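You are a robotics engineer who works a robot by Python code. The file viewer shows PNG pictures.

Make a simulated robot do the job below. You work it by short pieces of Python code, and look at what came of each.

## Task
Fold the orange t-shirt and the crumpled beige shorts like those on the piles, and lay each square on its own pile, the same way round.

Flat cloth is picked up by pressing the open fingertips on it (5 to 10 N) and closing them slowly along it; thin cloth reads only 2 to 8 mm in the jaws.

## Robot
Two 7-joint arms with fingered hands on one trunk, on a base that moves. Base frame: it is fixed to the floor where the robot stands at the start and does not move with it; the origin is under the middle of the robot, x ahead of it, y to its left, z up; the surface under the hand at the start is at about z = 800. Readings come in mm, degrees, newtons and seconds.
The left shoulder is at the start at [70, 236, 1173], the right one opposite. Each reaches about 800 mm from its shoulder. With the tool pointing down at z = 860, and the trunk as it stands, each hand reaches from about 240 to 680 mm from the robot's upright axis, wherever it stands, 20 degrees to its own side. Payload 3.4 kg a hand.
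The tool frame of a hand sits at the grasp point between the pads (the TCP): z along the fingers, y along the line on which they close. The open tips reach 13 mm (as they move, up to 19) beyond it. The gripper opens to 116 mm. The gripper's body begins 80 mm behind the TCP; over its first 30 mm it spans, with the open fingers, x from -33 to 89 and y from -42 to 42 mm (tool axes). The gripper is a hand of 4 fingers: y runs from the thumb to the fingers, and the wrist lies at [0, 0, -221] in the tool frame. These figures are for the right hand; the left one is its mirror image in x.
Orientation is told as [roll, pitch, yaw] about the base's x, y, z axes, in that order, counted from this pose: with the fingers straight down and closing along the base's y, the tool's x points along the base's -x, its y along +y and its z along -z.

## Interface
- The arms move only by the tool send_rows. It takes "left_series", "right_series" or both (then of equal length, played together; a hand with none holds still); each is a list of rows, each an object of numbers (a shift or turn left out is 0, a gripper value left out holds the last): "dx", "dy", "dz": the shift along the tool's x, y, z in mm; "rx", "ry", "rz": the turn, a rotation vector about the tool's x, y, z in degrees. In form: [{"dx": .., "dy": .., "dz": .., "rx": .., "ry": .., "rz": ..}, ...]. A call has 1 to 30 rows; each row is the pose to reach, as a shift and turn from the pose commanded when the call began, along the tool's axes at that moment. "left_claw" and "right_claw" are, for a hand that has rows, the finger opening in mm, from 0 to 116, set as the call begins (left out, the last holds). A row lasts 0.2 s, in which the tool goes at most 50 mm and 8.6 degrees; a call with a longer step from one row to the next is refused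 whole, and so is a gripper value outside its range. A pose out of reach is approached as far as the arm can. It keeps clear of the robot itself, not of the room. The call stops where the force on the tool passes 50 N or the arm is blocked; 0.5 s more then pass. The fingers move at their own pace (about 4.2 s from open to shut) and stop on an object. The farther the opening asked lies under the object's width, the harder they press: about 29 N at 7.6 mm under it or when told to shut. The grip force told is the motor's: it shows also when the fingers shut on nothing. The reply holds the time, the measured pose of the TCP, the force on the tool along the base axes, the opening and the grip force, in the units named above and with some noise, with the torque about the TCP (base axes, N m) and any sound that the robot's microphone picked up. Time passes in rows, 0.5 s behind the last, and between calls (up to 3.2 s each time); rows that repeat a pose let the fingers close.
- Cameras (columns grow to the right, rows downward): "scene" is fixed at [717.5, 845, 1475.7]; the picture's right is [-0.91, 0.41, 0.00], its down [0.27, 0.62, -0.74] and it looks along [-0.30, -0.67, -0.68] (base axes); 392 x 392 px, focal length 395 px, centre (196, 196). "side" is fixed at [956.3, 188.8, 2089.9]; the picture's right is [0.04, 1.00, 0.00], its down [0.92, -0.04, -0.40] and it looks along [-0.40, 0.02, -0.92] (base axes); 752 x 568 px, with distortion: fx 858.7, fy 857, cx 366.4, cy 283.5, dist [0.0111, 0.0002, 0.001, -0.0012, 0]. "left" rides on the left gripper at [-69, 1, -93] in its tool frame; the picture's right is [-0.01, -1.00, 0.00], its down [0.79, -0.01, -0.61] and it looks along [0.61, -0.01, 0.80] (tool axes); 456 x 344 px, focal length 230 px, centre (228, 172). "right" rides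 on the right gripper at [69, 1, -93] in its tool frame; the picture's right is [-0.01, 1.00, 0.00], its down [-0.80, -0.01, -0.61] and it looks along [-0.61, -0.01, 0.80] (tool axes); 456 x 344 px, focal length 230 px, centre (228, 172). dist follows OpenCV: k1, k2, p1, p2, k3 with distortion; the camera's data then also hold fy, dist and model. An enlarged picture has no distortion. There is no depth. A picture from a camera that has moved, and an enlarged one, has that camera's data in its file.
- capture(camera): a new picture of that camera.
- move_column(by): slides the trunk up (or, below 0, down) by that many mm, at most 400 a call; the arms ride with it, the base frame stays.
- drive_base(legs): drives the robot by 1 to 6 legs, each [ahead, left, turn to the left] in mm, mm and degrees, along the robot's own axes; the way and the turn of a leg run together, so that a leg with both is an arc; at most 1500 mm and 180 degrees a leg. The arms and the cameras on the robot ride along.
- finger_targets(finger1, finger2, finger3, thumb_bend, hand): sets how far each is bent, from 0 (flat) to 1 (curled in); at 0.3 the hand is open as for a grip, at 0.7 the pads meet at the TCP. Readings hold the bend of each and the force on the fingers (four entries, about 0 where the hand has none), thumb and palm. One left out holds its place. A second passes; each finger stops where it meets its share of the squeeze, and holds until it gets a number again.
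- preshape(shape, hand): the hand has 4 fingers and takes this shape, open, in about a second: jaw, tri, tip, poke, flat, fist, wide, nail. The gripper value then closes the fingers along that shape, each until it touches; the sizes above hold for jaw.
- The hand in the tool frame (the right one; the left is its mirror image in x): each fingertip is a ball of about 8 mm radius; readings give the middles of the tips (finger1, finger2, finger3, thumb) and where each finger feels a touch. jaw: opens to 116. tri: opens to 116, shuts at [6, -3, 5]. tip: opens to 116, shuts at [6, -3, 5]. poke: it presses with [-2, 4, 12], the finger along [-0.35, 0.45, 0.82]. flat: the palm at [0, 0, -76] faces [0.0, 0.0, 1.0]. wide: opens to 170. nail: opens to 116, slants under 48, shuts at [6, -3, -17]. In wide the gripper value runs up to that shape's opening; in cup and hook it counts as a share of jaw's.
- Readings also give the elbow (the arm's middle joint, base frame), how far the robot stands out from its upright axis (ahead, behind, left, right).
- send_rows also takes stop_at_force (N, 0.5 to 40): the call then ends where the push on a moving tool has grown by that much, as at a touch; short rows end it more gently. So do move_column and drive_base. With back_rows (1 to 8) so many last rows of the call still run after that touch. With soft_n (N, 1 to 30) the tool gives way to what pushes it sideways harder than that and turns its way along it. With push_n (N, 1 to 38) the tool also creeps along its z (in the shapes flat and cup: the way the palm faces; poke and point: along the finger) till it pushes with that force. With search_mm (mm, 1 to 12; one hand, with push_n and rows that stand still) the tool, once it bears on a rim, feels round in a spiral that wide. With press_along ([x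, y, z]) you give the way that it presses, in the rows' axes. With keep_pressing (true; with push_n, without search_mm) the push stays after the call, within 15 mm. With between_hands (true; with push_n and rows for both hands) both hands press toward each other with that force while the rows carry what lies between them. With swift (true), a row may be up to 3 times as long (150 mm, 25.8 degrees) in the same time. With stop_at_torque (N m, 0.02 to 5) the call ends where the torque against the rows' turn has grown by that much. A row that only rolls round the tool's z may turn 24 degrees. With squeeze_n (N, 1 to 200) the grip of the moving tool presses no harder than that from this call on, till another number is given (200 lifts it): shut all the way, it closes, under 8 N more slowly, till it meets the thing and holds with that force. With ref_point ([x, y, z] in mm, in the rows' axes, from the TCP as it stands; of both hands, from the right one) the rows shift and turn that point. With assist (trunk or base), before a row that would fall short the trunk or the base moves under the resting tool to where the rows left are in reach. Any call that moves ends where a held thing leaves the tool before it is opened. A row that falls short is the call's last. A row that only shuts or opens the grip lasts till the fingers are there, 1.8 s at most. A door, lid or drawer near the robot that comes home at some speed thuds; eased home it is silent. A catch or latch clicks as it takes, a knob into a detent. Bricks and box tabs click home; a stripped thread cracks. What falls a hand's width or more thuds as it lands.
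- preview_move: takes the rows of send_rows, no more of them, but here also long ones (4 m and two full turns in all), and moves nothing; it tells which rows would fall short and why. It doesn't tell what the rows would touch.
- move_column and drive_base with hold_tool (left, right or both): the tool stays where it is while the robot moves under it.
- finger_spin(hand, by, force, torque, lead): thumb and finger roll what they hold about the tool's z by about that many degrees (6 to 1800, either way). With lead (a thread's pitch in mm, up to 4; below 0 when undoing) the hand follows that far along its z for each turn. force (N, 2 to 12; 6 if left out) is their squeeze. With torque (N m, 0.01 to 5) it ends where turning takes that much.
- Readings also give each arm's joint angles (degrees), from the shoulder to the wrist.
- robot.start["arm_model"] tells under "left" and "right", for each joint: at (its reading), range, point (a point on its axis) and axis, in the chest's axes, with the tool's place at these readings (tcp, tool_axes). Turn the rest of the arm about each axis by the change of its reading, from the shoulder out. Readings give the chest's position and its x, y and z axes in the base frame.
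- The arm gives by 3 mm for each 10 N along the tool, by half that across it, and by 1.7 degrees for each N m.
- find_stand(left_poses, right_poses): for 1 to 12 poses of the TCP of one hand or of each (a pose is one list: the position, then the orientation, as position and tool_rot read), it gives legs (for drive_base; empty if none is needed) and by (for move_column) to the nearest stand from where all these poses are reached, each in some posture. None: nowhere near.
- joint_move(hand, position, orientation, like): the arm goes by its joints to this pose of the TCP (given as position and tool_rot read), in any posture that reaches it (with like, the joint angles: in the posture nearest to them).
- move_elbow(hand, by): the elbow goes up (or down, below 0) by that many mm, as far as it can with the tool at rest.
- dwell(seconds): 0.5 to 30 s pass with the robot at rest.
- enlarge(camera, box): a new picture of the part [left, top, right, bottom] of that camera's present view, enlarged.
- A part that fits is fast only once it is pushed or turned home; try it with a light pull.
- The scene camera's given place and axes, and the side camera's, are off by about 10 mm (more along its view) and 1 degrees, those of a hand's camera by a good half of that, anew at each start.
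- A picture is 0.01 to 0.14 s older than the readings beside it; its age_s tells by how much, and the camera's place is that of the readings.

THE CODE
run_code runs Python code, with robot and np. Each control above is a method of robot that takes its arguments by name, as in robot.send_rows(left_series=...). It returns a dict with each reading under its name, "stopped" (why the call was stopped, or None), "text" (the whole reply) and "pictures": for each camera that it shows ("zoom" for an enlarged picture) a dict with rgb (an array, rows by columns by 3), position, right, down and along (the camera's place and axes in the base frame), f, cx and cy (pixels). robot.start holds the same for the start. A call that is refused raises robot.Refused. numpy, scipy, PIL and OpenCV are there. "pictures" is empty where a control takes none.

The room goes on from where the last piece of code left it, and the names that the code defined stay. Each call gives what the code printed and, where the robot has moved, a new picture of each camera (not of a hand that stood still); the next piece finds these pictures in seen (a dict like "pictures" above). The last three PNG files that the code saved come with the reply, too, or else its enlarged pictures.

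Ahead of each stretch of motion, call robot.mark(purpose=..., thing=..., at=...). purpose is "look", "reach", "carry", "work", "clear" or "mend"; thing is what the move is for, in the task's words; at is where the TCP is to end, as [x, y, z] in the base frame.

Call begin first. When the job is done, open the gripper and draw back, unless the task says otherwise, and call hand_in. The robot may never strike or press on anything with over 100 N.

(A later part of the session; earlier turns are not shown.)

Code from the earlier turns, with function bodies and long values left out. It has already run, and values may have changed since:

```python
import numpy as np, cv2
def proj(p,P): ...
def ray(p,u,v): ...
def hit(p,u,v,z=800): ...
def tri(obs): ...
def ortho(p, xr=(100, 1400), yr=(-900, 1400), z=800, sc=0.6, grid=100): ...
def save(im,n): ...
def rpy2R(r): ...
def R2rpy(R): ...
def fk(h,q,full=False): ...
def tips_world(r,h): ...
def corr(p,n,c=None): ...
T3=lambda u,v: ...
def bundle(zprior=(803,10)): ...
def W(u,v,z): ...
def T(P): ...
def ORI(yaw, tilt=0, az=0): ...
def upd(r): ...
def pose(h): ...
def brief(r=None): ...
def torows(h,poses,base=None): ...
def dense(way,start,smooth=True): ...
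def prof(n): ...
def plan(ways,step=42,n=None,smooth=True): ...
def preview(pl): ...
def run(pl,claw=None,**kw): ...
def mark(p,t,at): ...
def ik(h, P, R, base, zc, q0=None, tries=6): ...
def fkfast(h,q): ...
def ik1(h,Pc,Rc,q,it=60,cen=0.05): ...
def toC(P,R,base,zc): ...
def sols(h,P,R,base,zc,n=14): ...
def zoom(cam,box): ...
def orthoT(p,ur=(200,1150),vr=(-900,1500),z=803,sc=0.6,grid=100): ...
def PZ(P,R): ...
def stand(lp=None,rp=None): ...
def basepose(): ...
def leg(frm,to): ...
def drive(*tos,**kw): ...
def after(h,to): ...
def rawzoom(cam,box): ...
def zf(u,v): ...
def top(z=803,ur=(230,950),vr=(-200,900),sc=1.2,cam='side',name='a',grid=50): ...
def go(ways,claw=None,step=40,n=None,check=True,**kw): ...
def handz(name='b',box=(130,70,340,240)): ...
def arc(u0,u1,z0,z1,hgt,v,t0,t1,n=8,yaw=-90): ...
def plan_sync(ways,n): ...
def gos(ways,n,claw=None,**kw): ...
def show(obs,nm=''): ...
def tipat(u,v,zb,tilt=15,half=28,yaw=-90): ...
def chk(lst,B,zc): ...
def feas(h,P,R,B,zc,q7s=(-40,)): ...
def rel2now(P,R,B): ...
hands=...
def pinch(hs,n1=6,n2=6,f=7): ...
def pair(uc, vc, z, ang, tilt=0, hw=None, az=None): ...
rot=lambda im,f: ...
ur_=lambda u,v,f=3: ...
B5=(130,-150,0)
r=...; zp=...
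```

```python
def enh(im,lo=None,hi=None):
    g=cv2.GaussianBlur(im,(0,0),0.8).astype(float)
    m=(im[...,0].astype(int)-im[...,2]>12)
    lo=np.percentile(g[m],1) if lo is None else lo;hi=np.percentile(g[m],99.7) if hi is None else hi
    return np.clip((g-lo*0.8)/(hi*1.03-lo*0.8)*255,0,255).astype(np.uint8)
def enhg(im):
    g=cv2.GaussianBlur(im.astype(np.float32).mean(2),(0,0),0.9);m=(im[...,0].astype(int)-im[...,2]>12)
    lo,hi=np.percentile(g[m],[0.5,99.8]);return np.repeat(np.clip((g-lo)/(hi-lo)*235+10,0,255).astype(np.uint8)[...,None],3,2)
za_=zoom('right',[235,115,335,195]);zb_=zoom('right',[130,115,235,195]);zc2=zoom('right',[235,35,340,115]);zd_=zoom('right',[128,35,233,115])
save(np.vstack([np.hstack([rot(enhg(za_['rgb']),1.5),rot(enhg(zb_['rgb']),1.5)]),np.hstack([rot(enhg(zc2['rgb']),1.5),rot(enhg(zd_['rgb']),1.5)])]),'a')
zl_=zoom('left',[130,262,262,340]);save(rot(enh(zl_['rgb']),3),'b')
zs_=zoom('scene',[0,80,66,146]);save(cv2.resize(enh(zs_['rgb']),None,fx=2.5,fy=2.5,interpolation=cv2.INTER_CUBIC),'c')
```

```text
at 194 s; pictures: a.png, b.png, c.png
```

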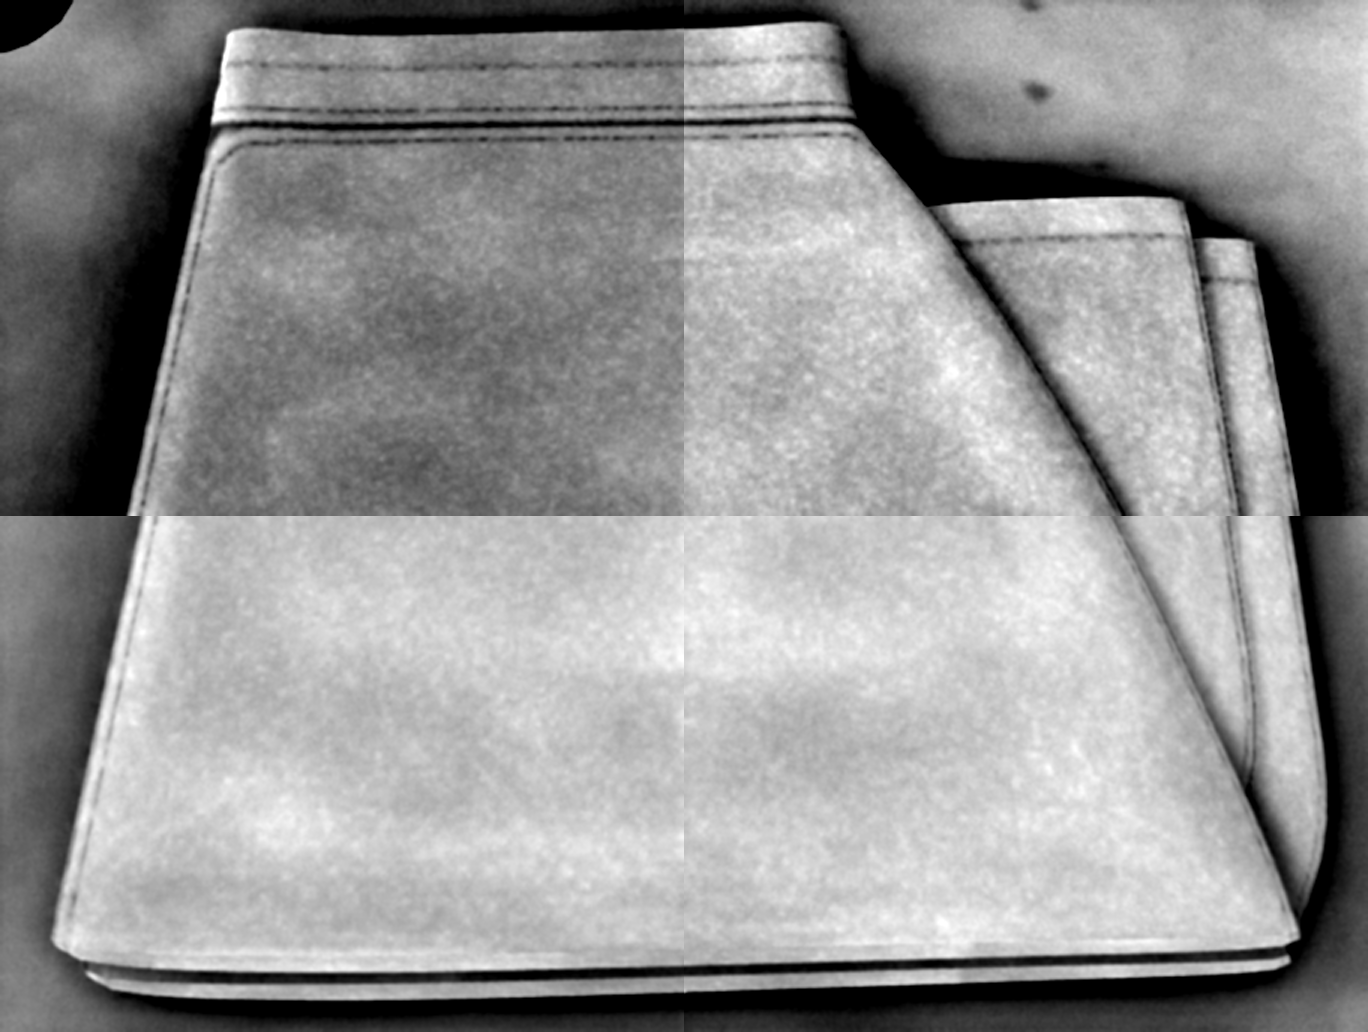

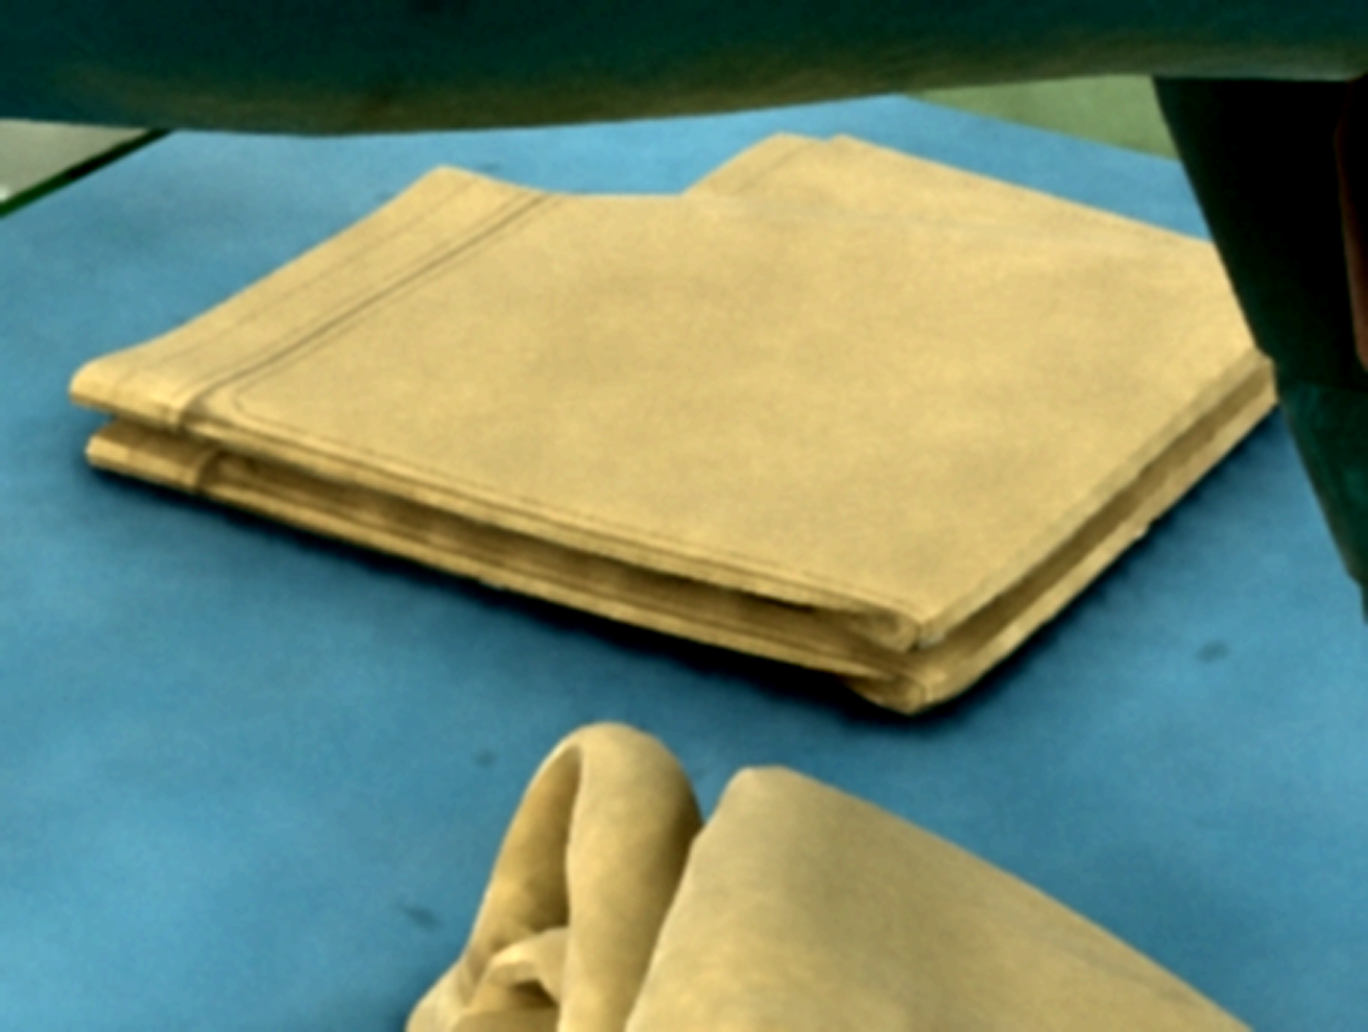

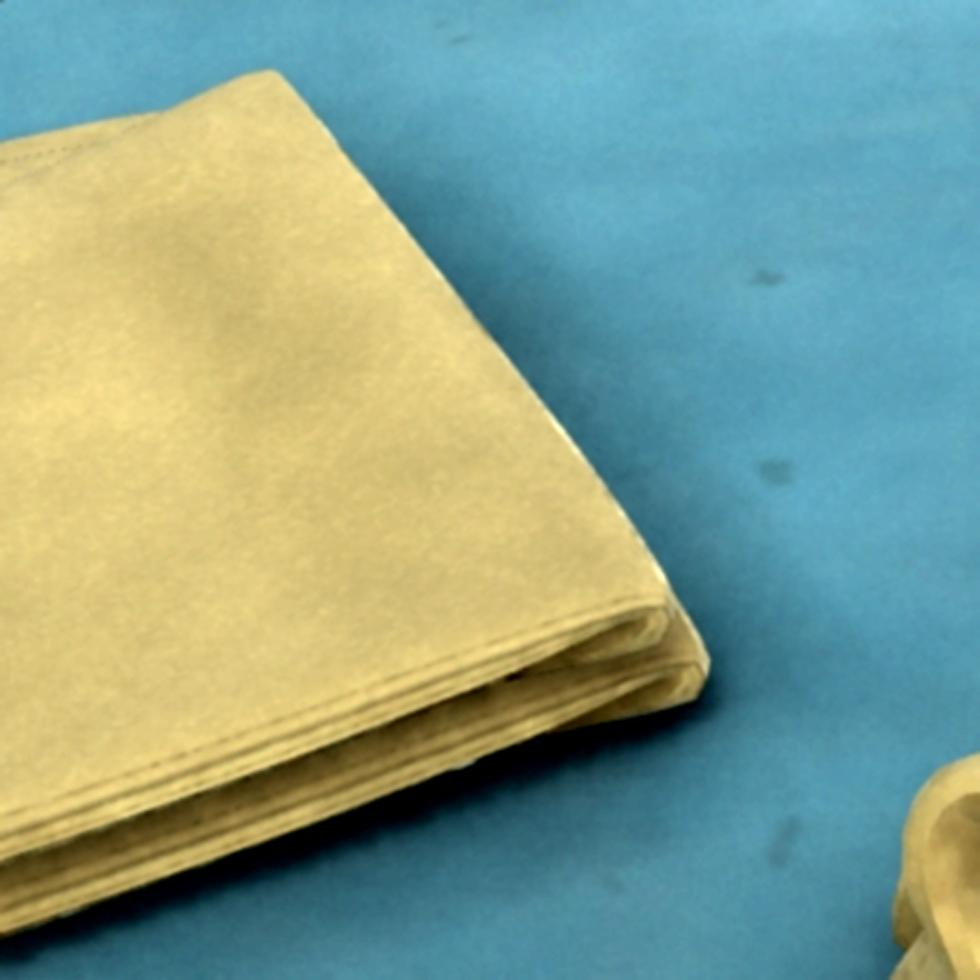

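```python
show([(zp,*ur_(310,124)),(zl_,*ur_(85,365))],'waist L')
show([(zp,*ur_(765,118)),(zl_,*ur_(440,167))],'waist R')
show([(zp,*ur_(162,835)),(zl_,*ur_(922,622)),(zs_,668/2.5,603/2.5)],'near L')
show([(zp,*ur_(1136,828)),(zs_,275/2.5,72/2.5)],'near R')
show([(zp,*ur_(1035,256)),(zl_,*ur_(782,133))],'hem R')
h1=zoom('side',[105,305,310,485]);h2=zoom('scene',[50,112,150,202]);h3=zoom('left',[115,160,270,280])
save(cv2.resize(enh(h1['rgb']),None,fx=1.8,fy=1.8,interpolation=cv2.INTER_CUBIC),'a');save(cv2.resize(enh(h2['rgb']),None,fx=3,fy=3,interpolation=cv2.INTER_CUBIC),'b');save(rot(enh(h3['rgb']),3),'c')
```

```text
waist L [ 915.2 -393.2  832.8] [0.9, 0.9]
waist R [ 918.6 -579.6  829.6] [0.2, 0.2]
near L [ 656.5 -397.2  830.5] [1.1, 2.6, 2.4]
near R [ 655.6 -669.   826.7] [1.8, 1.8]
hem R [ 848.3 -678.8  826.4] [0.7, 0.7]
at 194 s; pictures: a.png, b.png, c.png
```

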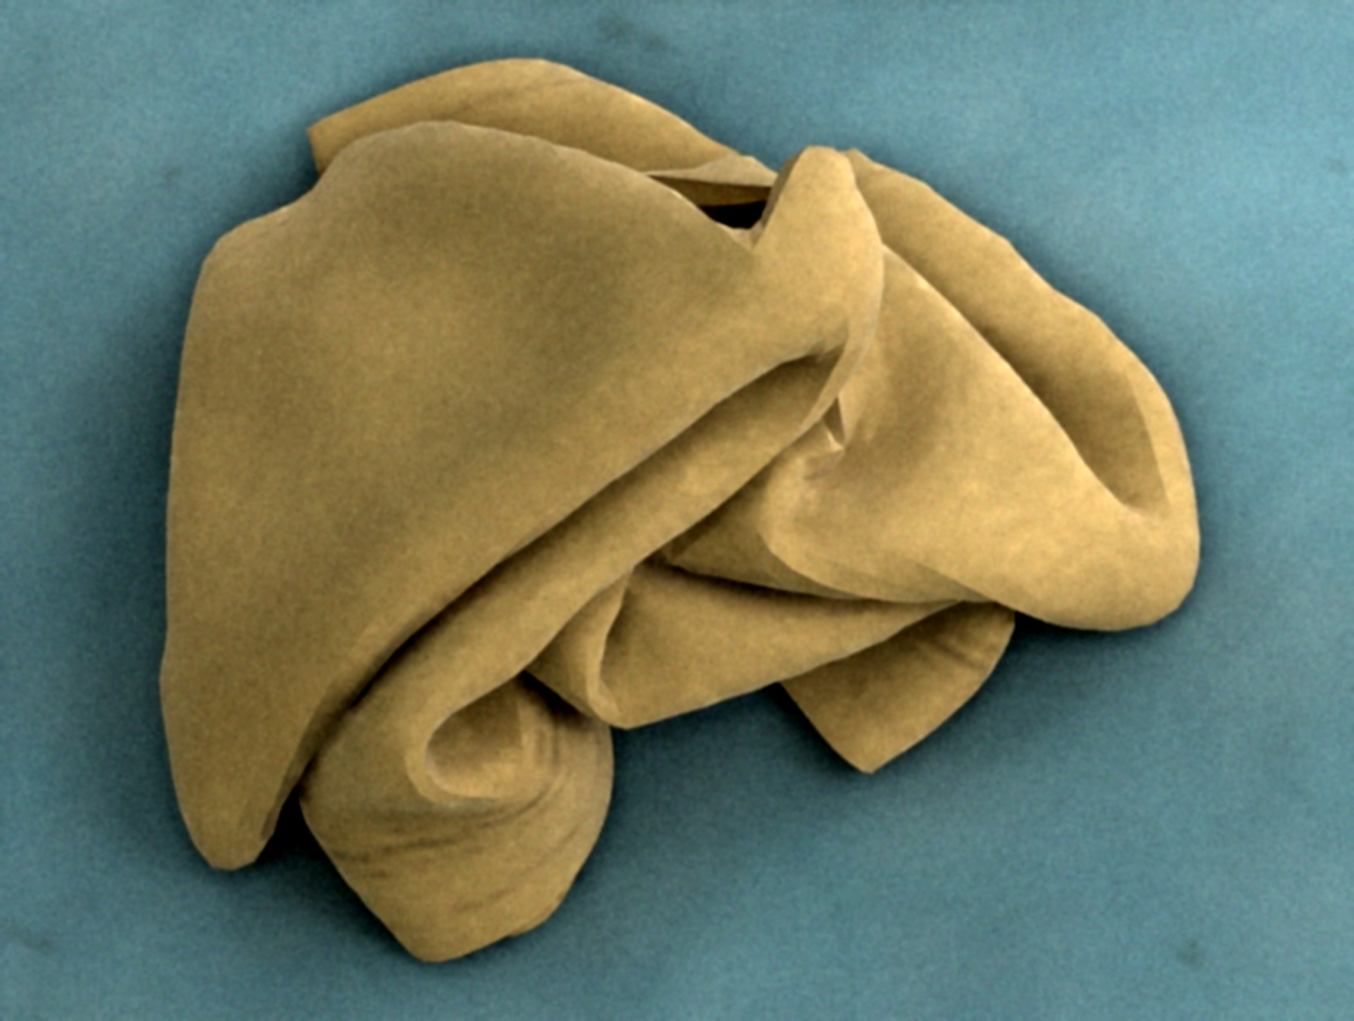

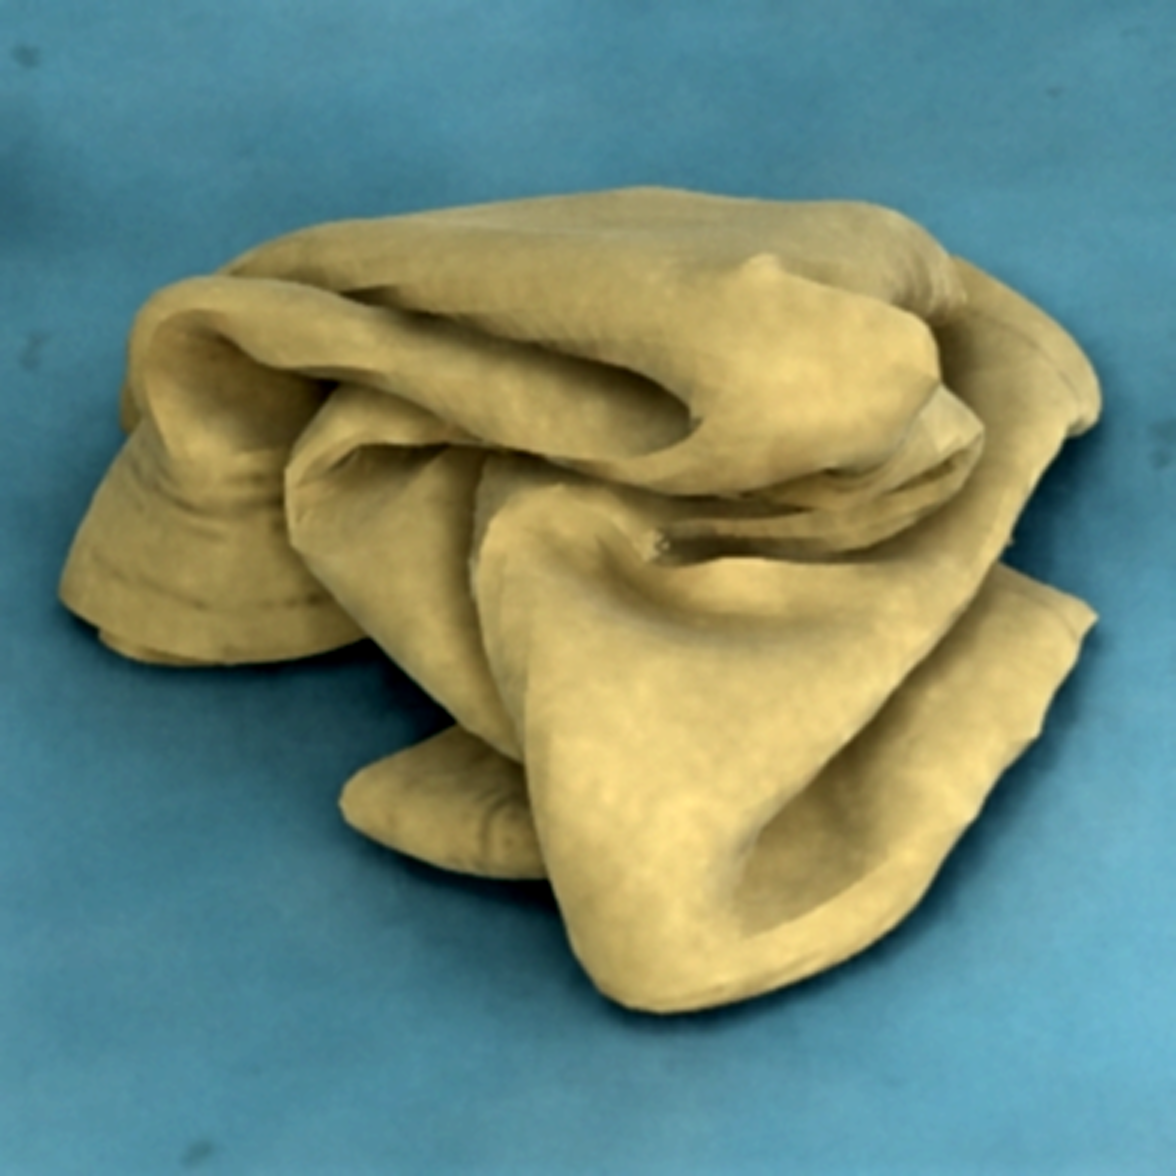

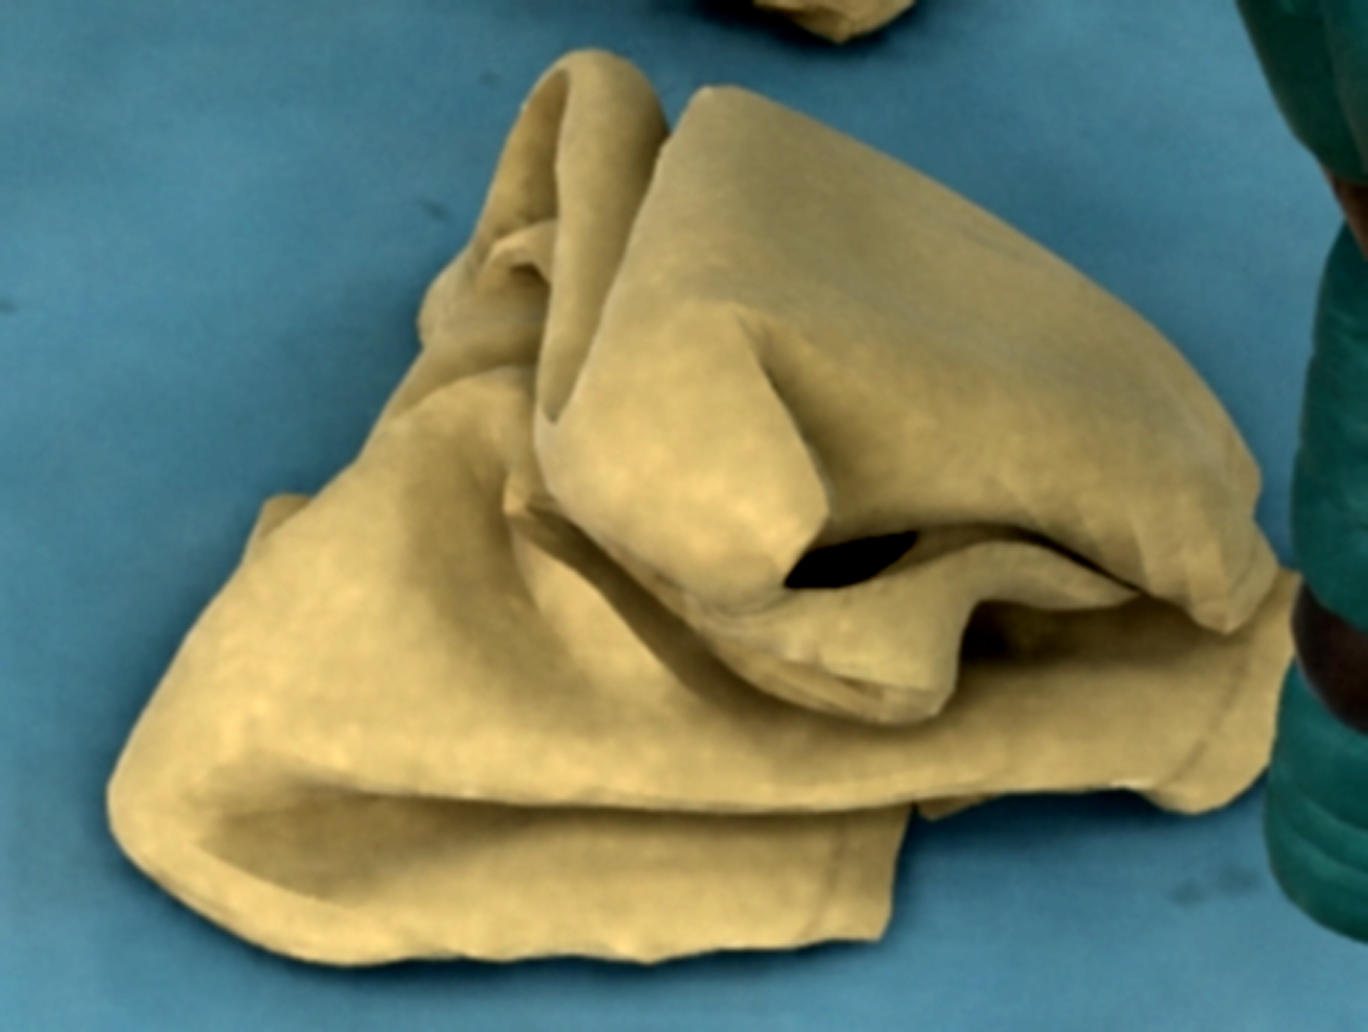

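```python
A=lambda u,v:(h1,u/1.8,v/1.8);Bq=lambda u,v:(h2,u/3,v/3)
show([A(430,960),Bq(60,595)],'W1 corner')
show([A(870,771),Bq(340,803)],'W2 corner')
show([A(345,857),Bq(135,455)],'W1 seam end')
show([A(435,770),Bq(150,375)],'W1 loop')
show([A(1195,560),Bq(650,1010)],'left lobe')
show([A(600,690),Bq(288,475)],'mid fold')
print('W1 edge',[T(hit(h1,u/1.8,v/1.8,806)).round()[:2] for u,v in[(430,960),(500,935),(550,915),(605,815),(610,740)]])
print('W1 edge sc',[T(hit(h2,u/3,v/3,803)).round()[:2] for u,v in[(100,640),(160,662),(260,660),(360,640)]])
print('W2',[T(hit(h1,u/1.8,v/1.8,806)).round()[:2] for u,v in[(870,771),(780,685),(985,680),(1012,620)]])
save(enh(orthoT(h1,(520,780),(-330,0),812,4,50)),'a');save(enh(orthoT(h2,(520,780),(-330,0),812,4,50)),'b')
```

```text
W1 corner [ 688.7 -244.4  801.7] [1.4, 1.4]
W2 corner [ 667.5 -121.5  813. ] [0.8, 0.8]
W1 seam end [ 660.9 -258.5  822. ] [0.6, 0.6]
W1 loop [ 657.6 -224.   865.3] [3.2, 3.2]
left lobe [634.1 -26.8 808.9] [5.0, 5.0]
mid fold [ 644.  -181.2  857.5] [2.7, 2.7]
W1 edge [array([ 688., -244.]), array([ 686., -225.]), array([ 684., -211.]), array([ 661., -193.]), array([ 641., -189.])]
W1 edge sc [array([ 689., -220.]), array([ 680., -205.]), array([ 661., -192.]), array([ 639., -186.])]
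W2 [array([ 665., -122.]), array([ 637., -142.]), array([648., -88.]), array([633., -78.])]
at 194 s; pictures: a.png, b.png
```

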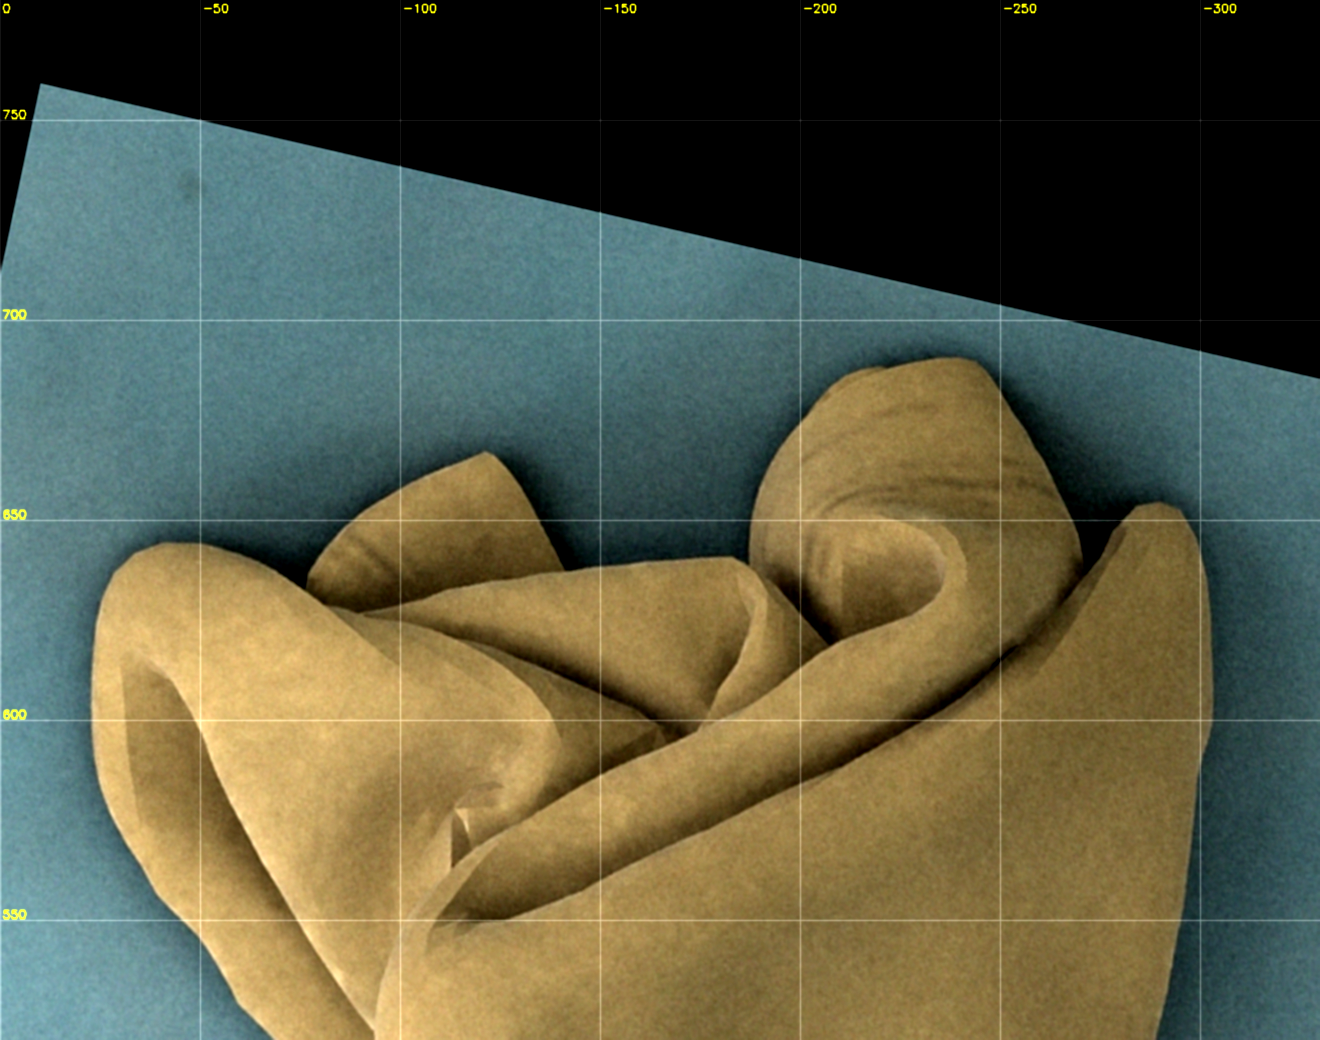

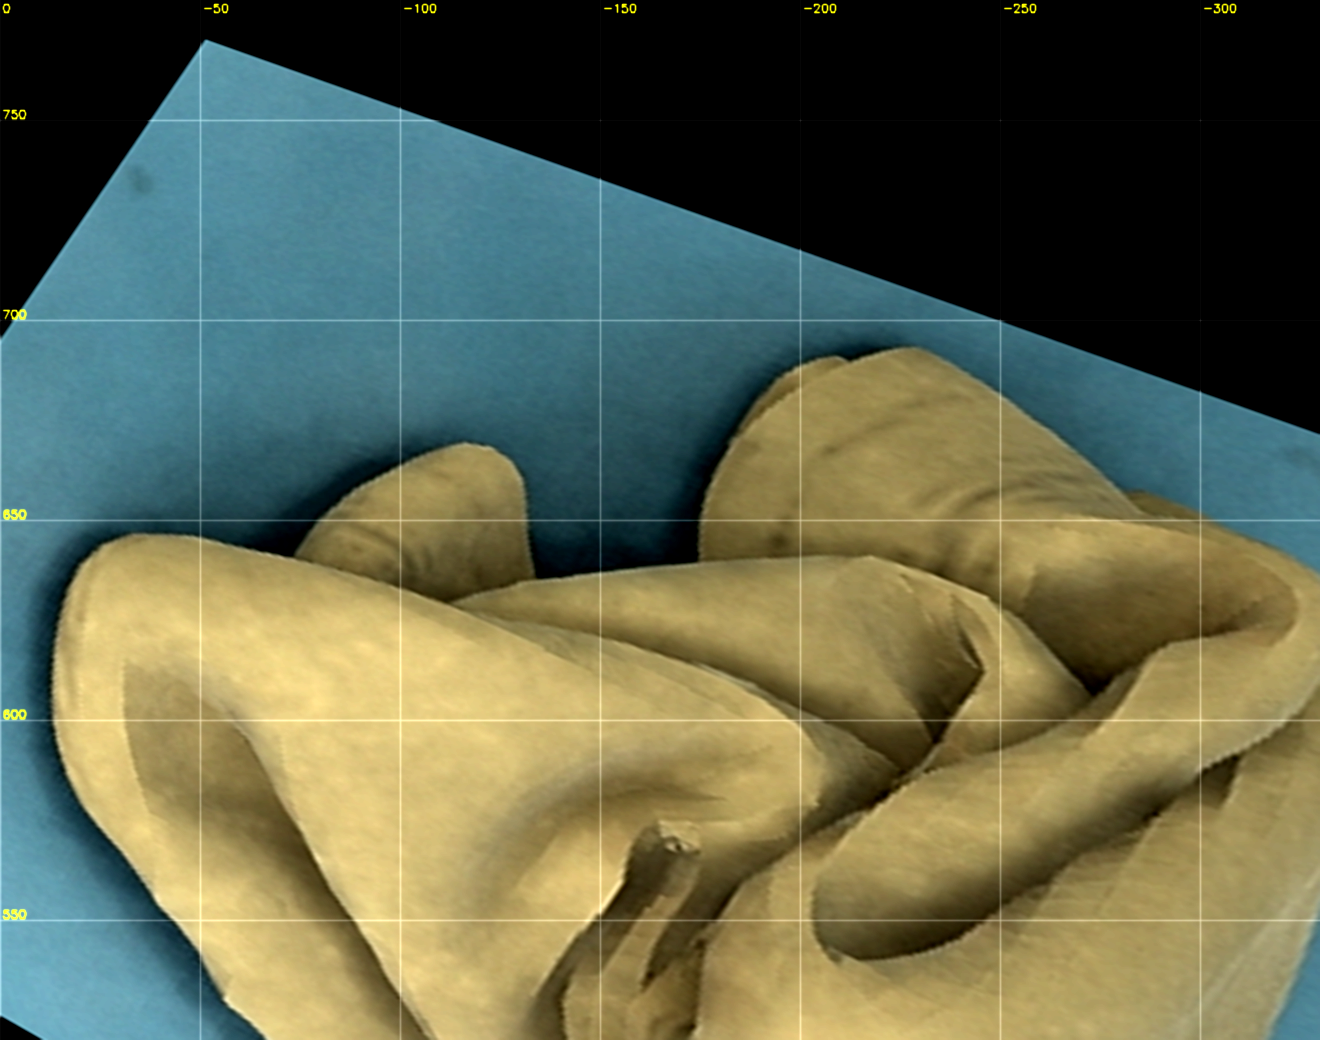

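```python
mark('reach','beige shorts',W(692,-232,818))
r=go({'left':[(W(620,-20,1010),ORI(-190,3,0))],'right':[(W(690,-300,980),ORI(0,4,0)),(W(697,-232,890),ORI(0,6,0)),(W(692,-232,826),ORI(0,6,0))]},claw={'left':32,'right':42},step=36)
if r:
    z1=zoom('right',[90,30,370,260]);z2=zoom('scene',[40,110,130,200]);save(np.hstack([rot(z1['rgb'],2)[:686],cv2.resize(z2['rgb'],(686,686))]),'a')
```

```text
left uvz [ 620.   -20.5 1010.2] rot [-0.8, 3.0, -179.3] F [-0.5, 0.6, -0.6] w 31.0 g 0.0 q [69, 35, -71, 98, 71, -98, -41]
right uvz [ 692.1 -231.7  825.5] rot [0.0, -5.9, 10.7] F [-0.7, 0.1, 0.4] w 41.4 g 0.1 q [73, 11, -107, 54, 82, -60, -42]
t 197.0 stopped None base [ 127.7 -142.4] -0.8 chest z 1269.6
at 197 s; pictures: scene, right, left, side, a.png
```

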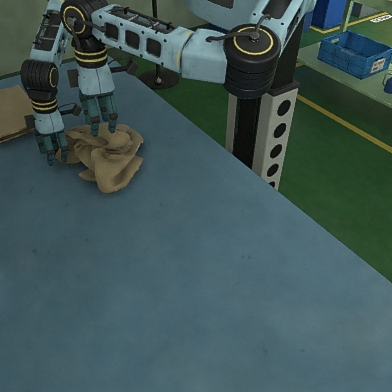

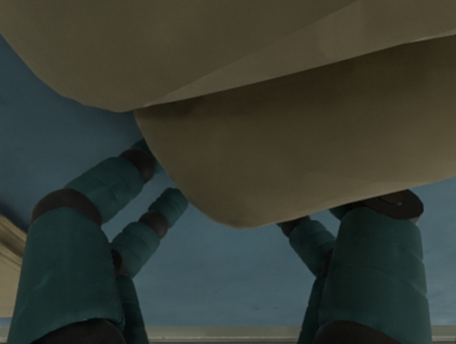

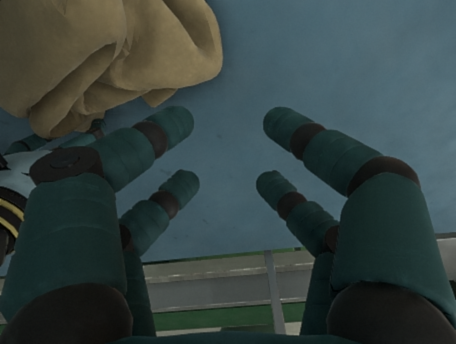

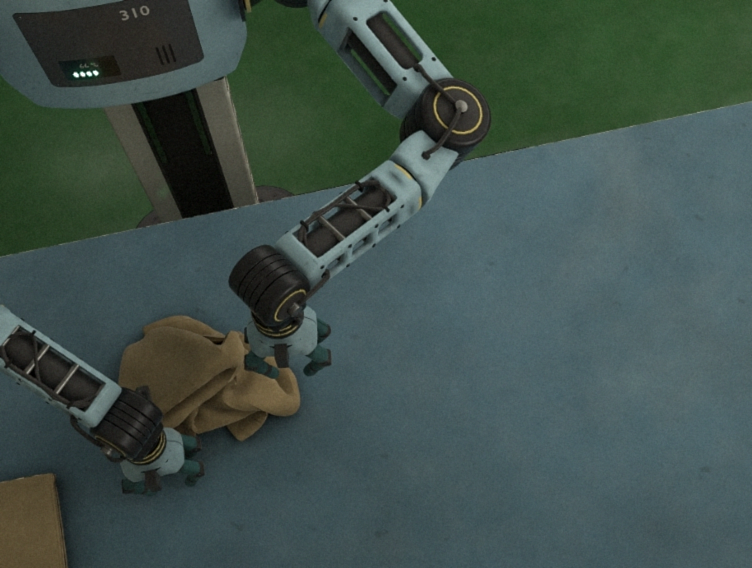

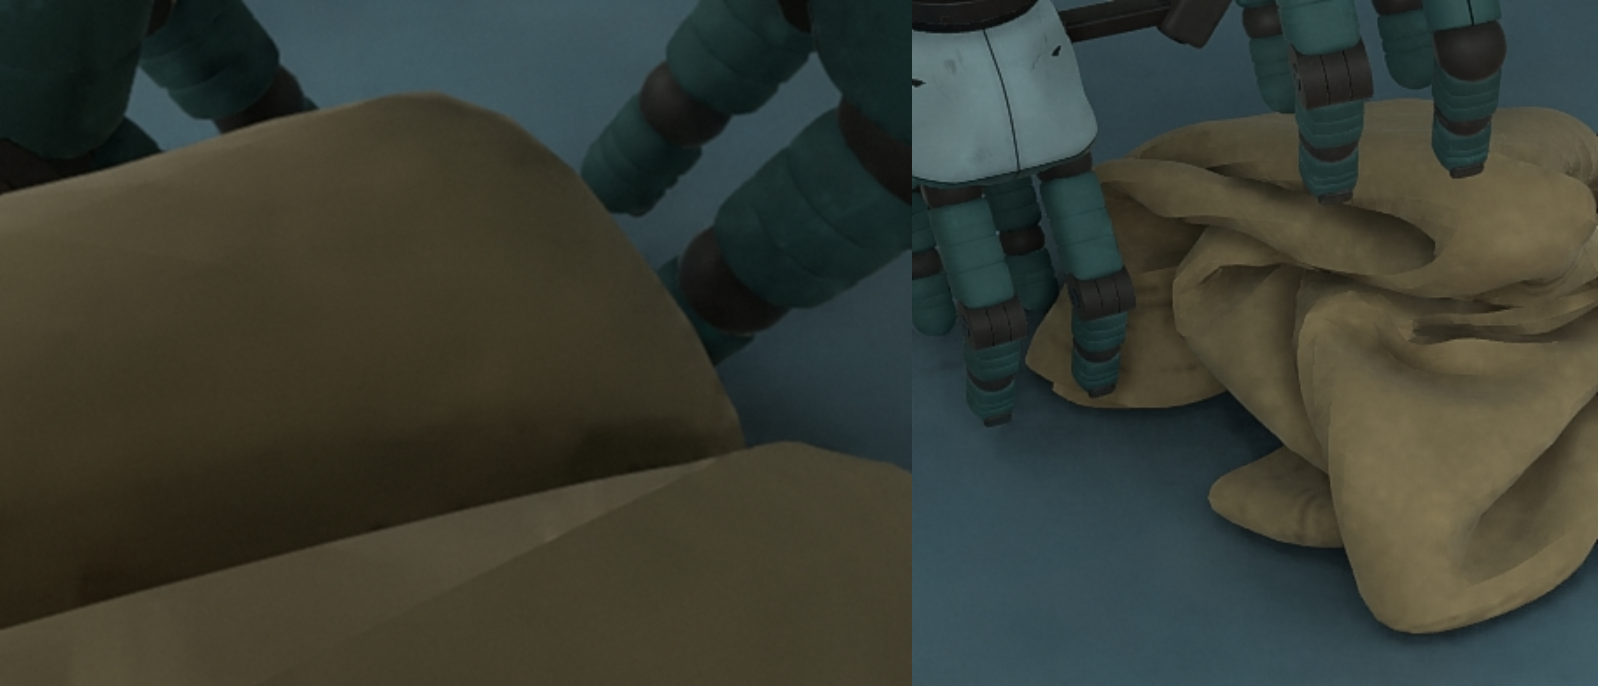

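```python
mark('work','beige shorts',W(688,-231,816))
r=go({'right':[(W(687,-231,820),ORI(0,6,0))]},n=1)
pinch(['right'],n1=4,f=6)
z2=zoom('scene',[40,110,130,200]);z3=zoom('side',[110,380,280,508]);save(np.hstack([cv2.resize(enh(z2['rgb']),(567,567)),enh(z3['rgb'])]),'a')
```

```text
left uvz [ 620.   -20.3 1010.2] rot [-0.7, 3.1, -179.3] F [-0.5, 0.4, -0.6] w 31.0 g 0.1 q [69, 35, -71, 99, 71, -97, -41]
right uvz [ 687.2 -231.   820. ] rot [0.0, -6.0, 10.7] F [0.2, 0.3, 0.7] w 41.4 g 0.0 q [72, 11, -107, 55, 81, -60, -41]
t 197.7 stopped None base [ 127.7 -142.4] -0.8 chest z 1269.6
pressed [([687.4, -230.8, 817.9], [-0.6, 0.2, 4.7])]
left uvz [ 619.8  -19.9 1010.4] rot [-0.7, 3.1, -179.3] F [-0.5, 0.0, -0.3] w 31.0 g 0.1 q [69, 35, -71, 98, 71, -97, -41]
right uvz [ 687.7 -230.4  816.6] rot [0.3, -5.8, 10.7] F [-0.9, -0.2, 6.5] w 0.0 g 29.0 q [72, 11, -106, 53, 82, -59, -42]
t 202.7 stopped None base [ 127.7 -142.4] -0.8 chest z 1269.7
[[[19.4, 19.6, 4.2], [-18.6, 3.9, 5.1], [-19.2, -5.1, 4.2], [18.6, 0.2, 3.5]]]
at 203 s; pictures: scene, right, side, a.png
```

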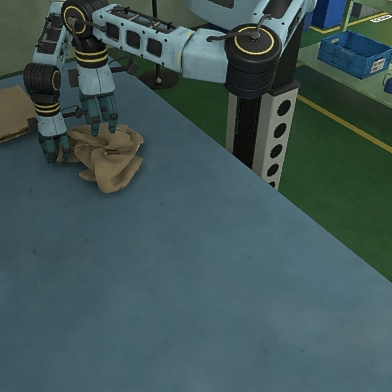

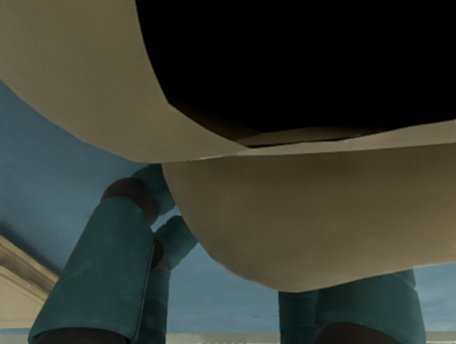

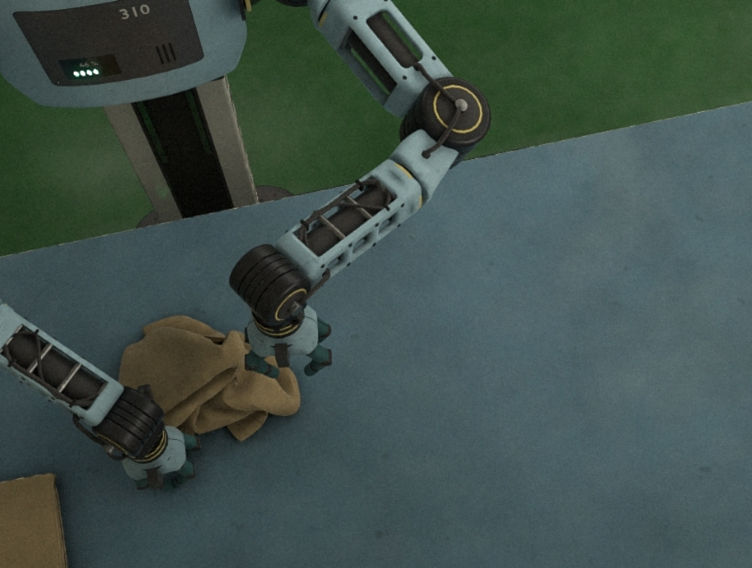

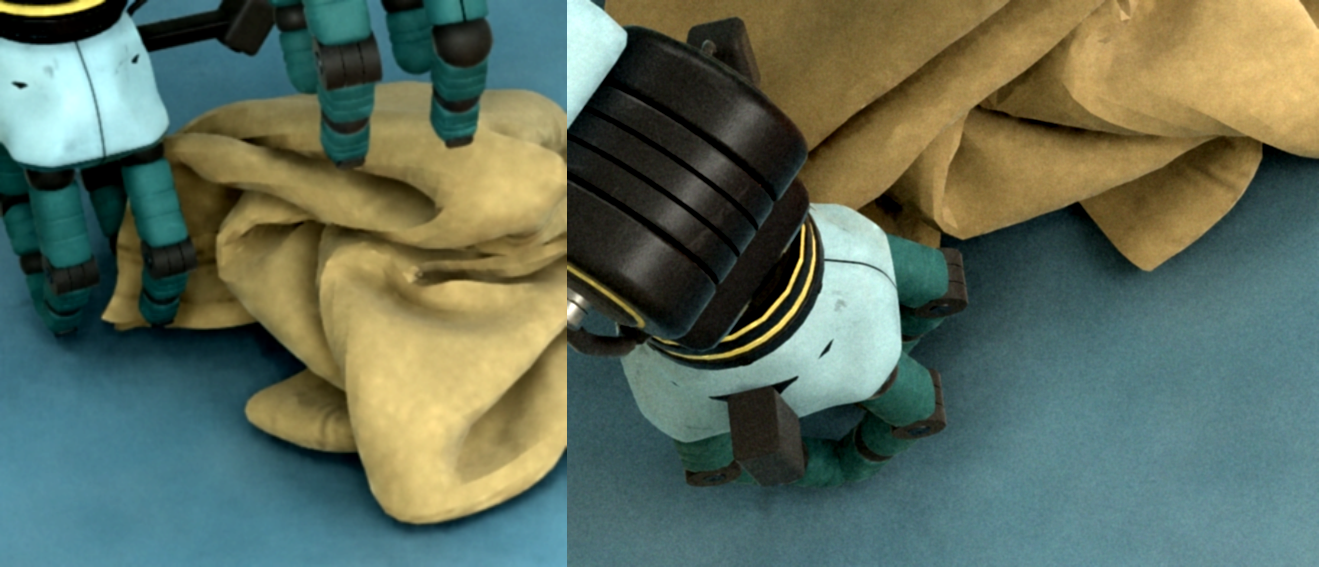

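```python
mark('reach','beige shorts',W(664,-111,820))
r=gos({'left':[(W(650,-60,960),ORI(-185,4,0)),(W(668,-100,905),ORI(-180,5,0)),(W(668,-111,865),ORI(-180,5,0))],
       'right':[(W(692,-240,842),ORI(0,6,0)),(W(697,-262,865),ORI(0,6,0)),(W(698,-276,875),ORI(0,6,0))]},9)
z2=zoom('scene',[30,100,130,200]);z3=zoom('left',[90,30,370,260]);save(np.hstack([cv2.resize(enh(z2['rgb']),(688,688)),rot(enh(z3['rgb']),2)]),'a')
```

```text
left uvz [ 668.5 -112.3  864.1] rot [0.0, 4.8, -169.4] F [0.4, 0.1, 0.3] w 31.1 g 0.1 q [61, 10, -79, 62, 59, -79, -37]
right uvz [ 698.3 -277.2  872.7] rot [-0.2, -6.4, 10.7] F [-1.1, 0.3, -1.1] w 0.0 g 28.5 q [78, 22, -104, 66, 82, -64, -42]
t 205.0 stopped None base [ 127.7 -142.4] -0.8 chest z 1270.4
at 205 s; pictures: scene, right, left, side, a.png
```

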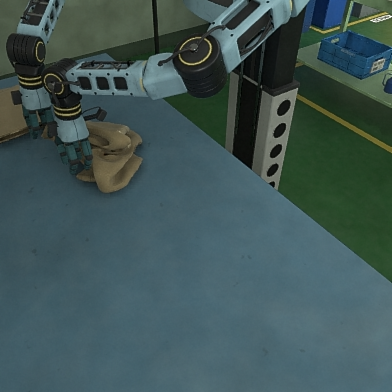

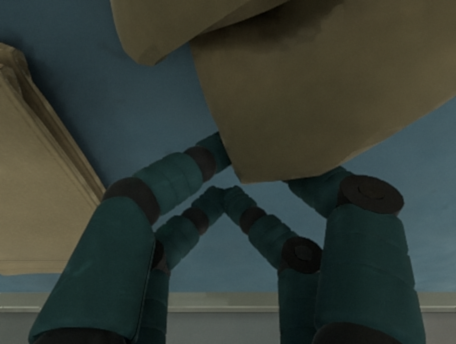

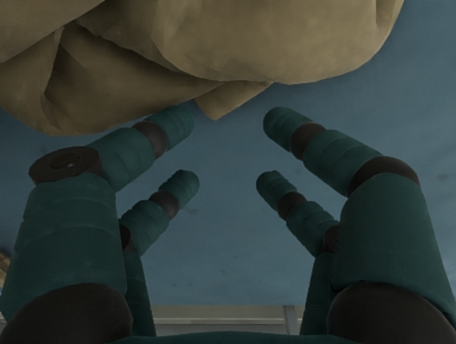

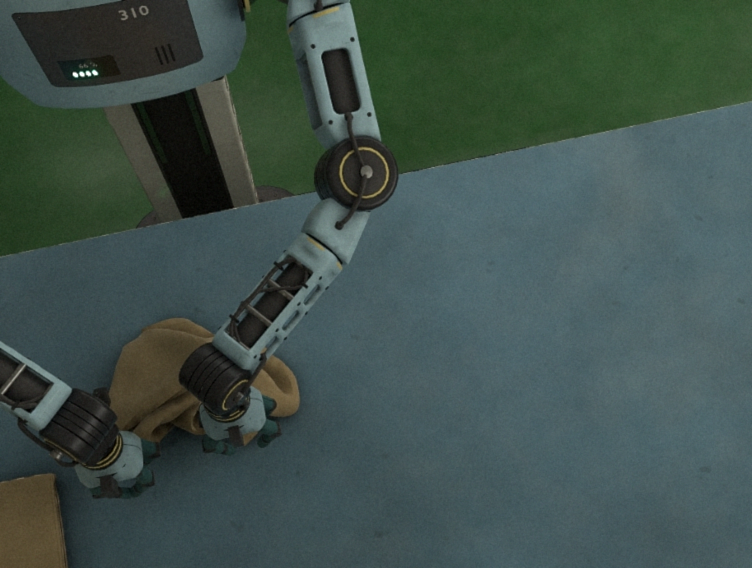

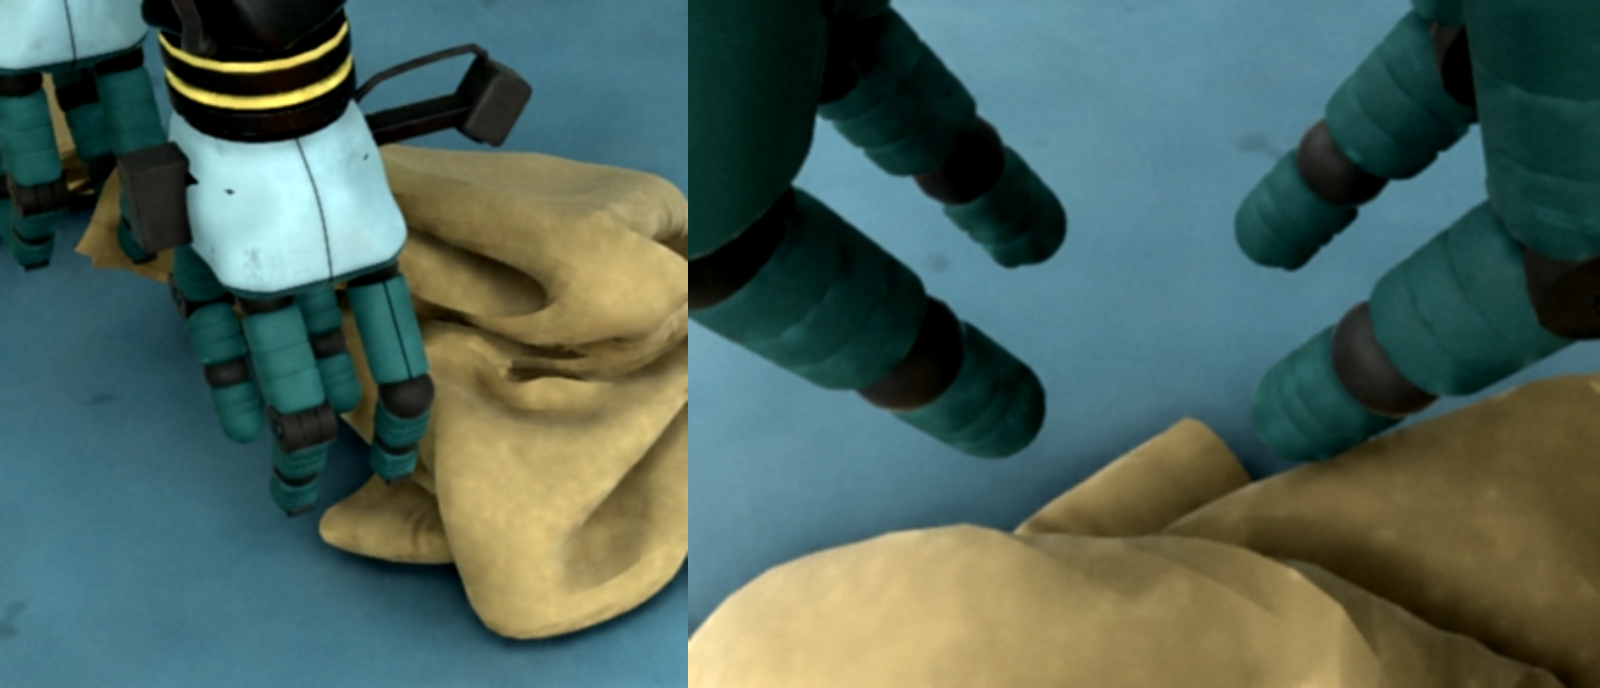

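```python
print(T(hit(z3,*ur_(502,418,2),813)).round(),T(hit(z3,*ur_(562,480,2),810)).round(),T(hit(z3,*ur_(330,530,2),806)).round())
r=go({'left':[(W(665,-111,821),ORI(-180,5,0))]},step=20)
mark('work','beige shorts',W(665,-111,817))
pinch(['left'],n1=4,f=6)
z2=zoom('scene',[30,100,130,200]);z3=zoom('left',[90,30,370,260]);save(np.hstack([cv2.resize(enh(z2['rgb']),(688,688)),rot(enh(z3['rgb']),2)]),'a')
```

```text
[ 671. -121.  813.] [ 658. -134.  810.] [649. -85. 806.]
left uvz [ 664.9 -110.6  821.1] rot [0.0, 4.8, -169.4] F [0.3, 0.0, 0.9] w 31.1 g 0.0 q [58, 7, -80, 56, 57, -73, -39]
right uvz [ 698.2 -277.   872.6] rot [-0.2, -6.4, 10.7] F [-1.2, 0.5, -1.4] w 0.0 g 28.9 q [78, 22, -104, 66, 82, -64, -42]
t 206.2 stopped None base [ 127.7 -142.4] -0.8 chest z 1270.4
pressed [([665.3, -111.4, 817.7], [-0.5, -0.3, 4.4])]
left uvz [ 665.1 -111.7  816.8] rot [0.1, 4.6, -169.4] F [-1.1, 0.5, 6.1] w 0.0 g 28.9 q [58, 6, -80, 54, 57, -73, -40]
right uvz [ 697.9 -277.1  872.8] rot [-0.2, -6.4, 10.7] F [-1.0, 0.5, -0.9] w 0.0 g 29.3 q [78, 22, -104, 66, 82, -64, -42]
t 210.6 stopped None base [ 127.7 -142.4] -0.8 chest z 1270.4
[[[-19.8, 15.0, 2.7], [19.8, 3.8, 5.6], [19.8, -5.1, 6.0], [-19.8, -0.4, 2.6]]]
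at 211 s; pictures: scene, left, side, a.png
```

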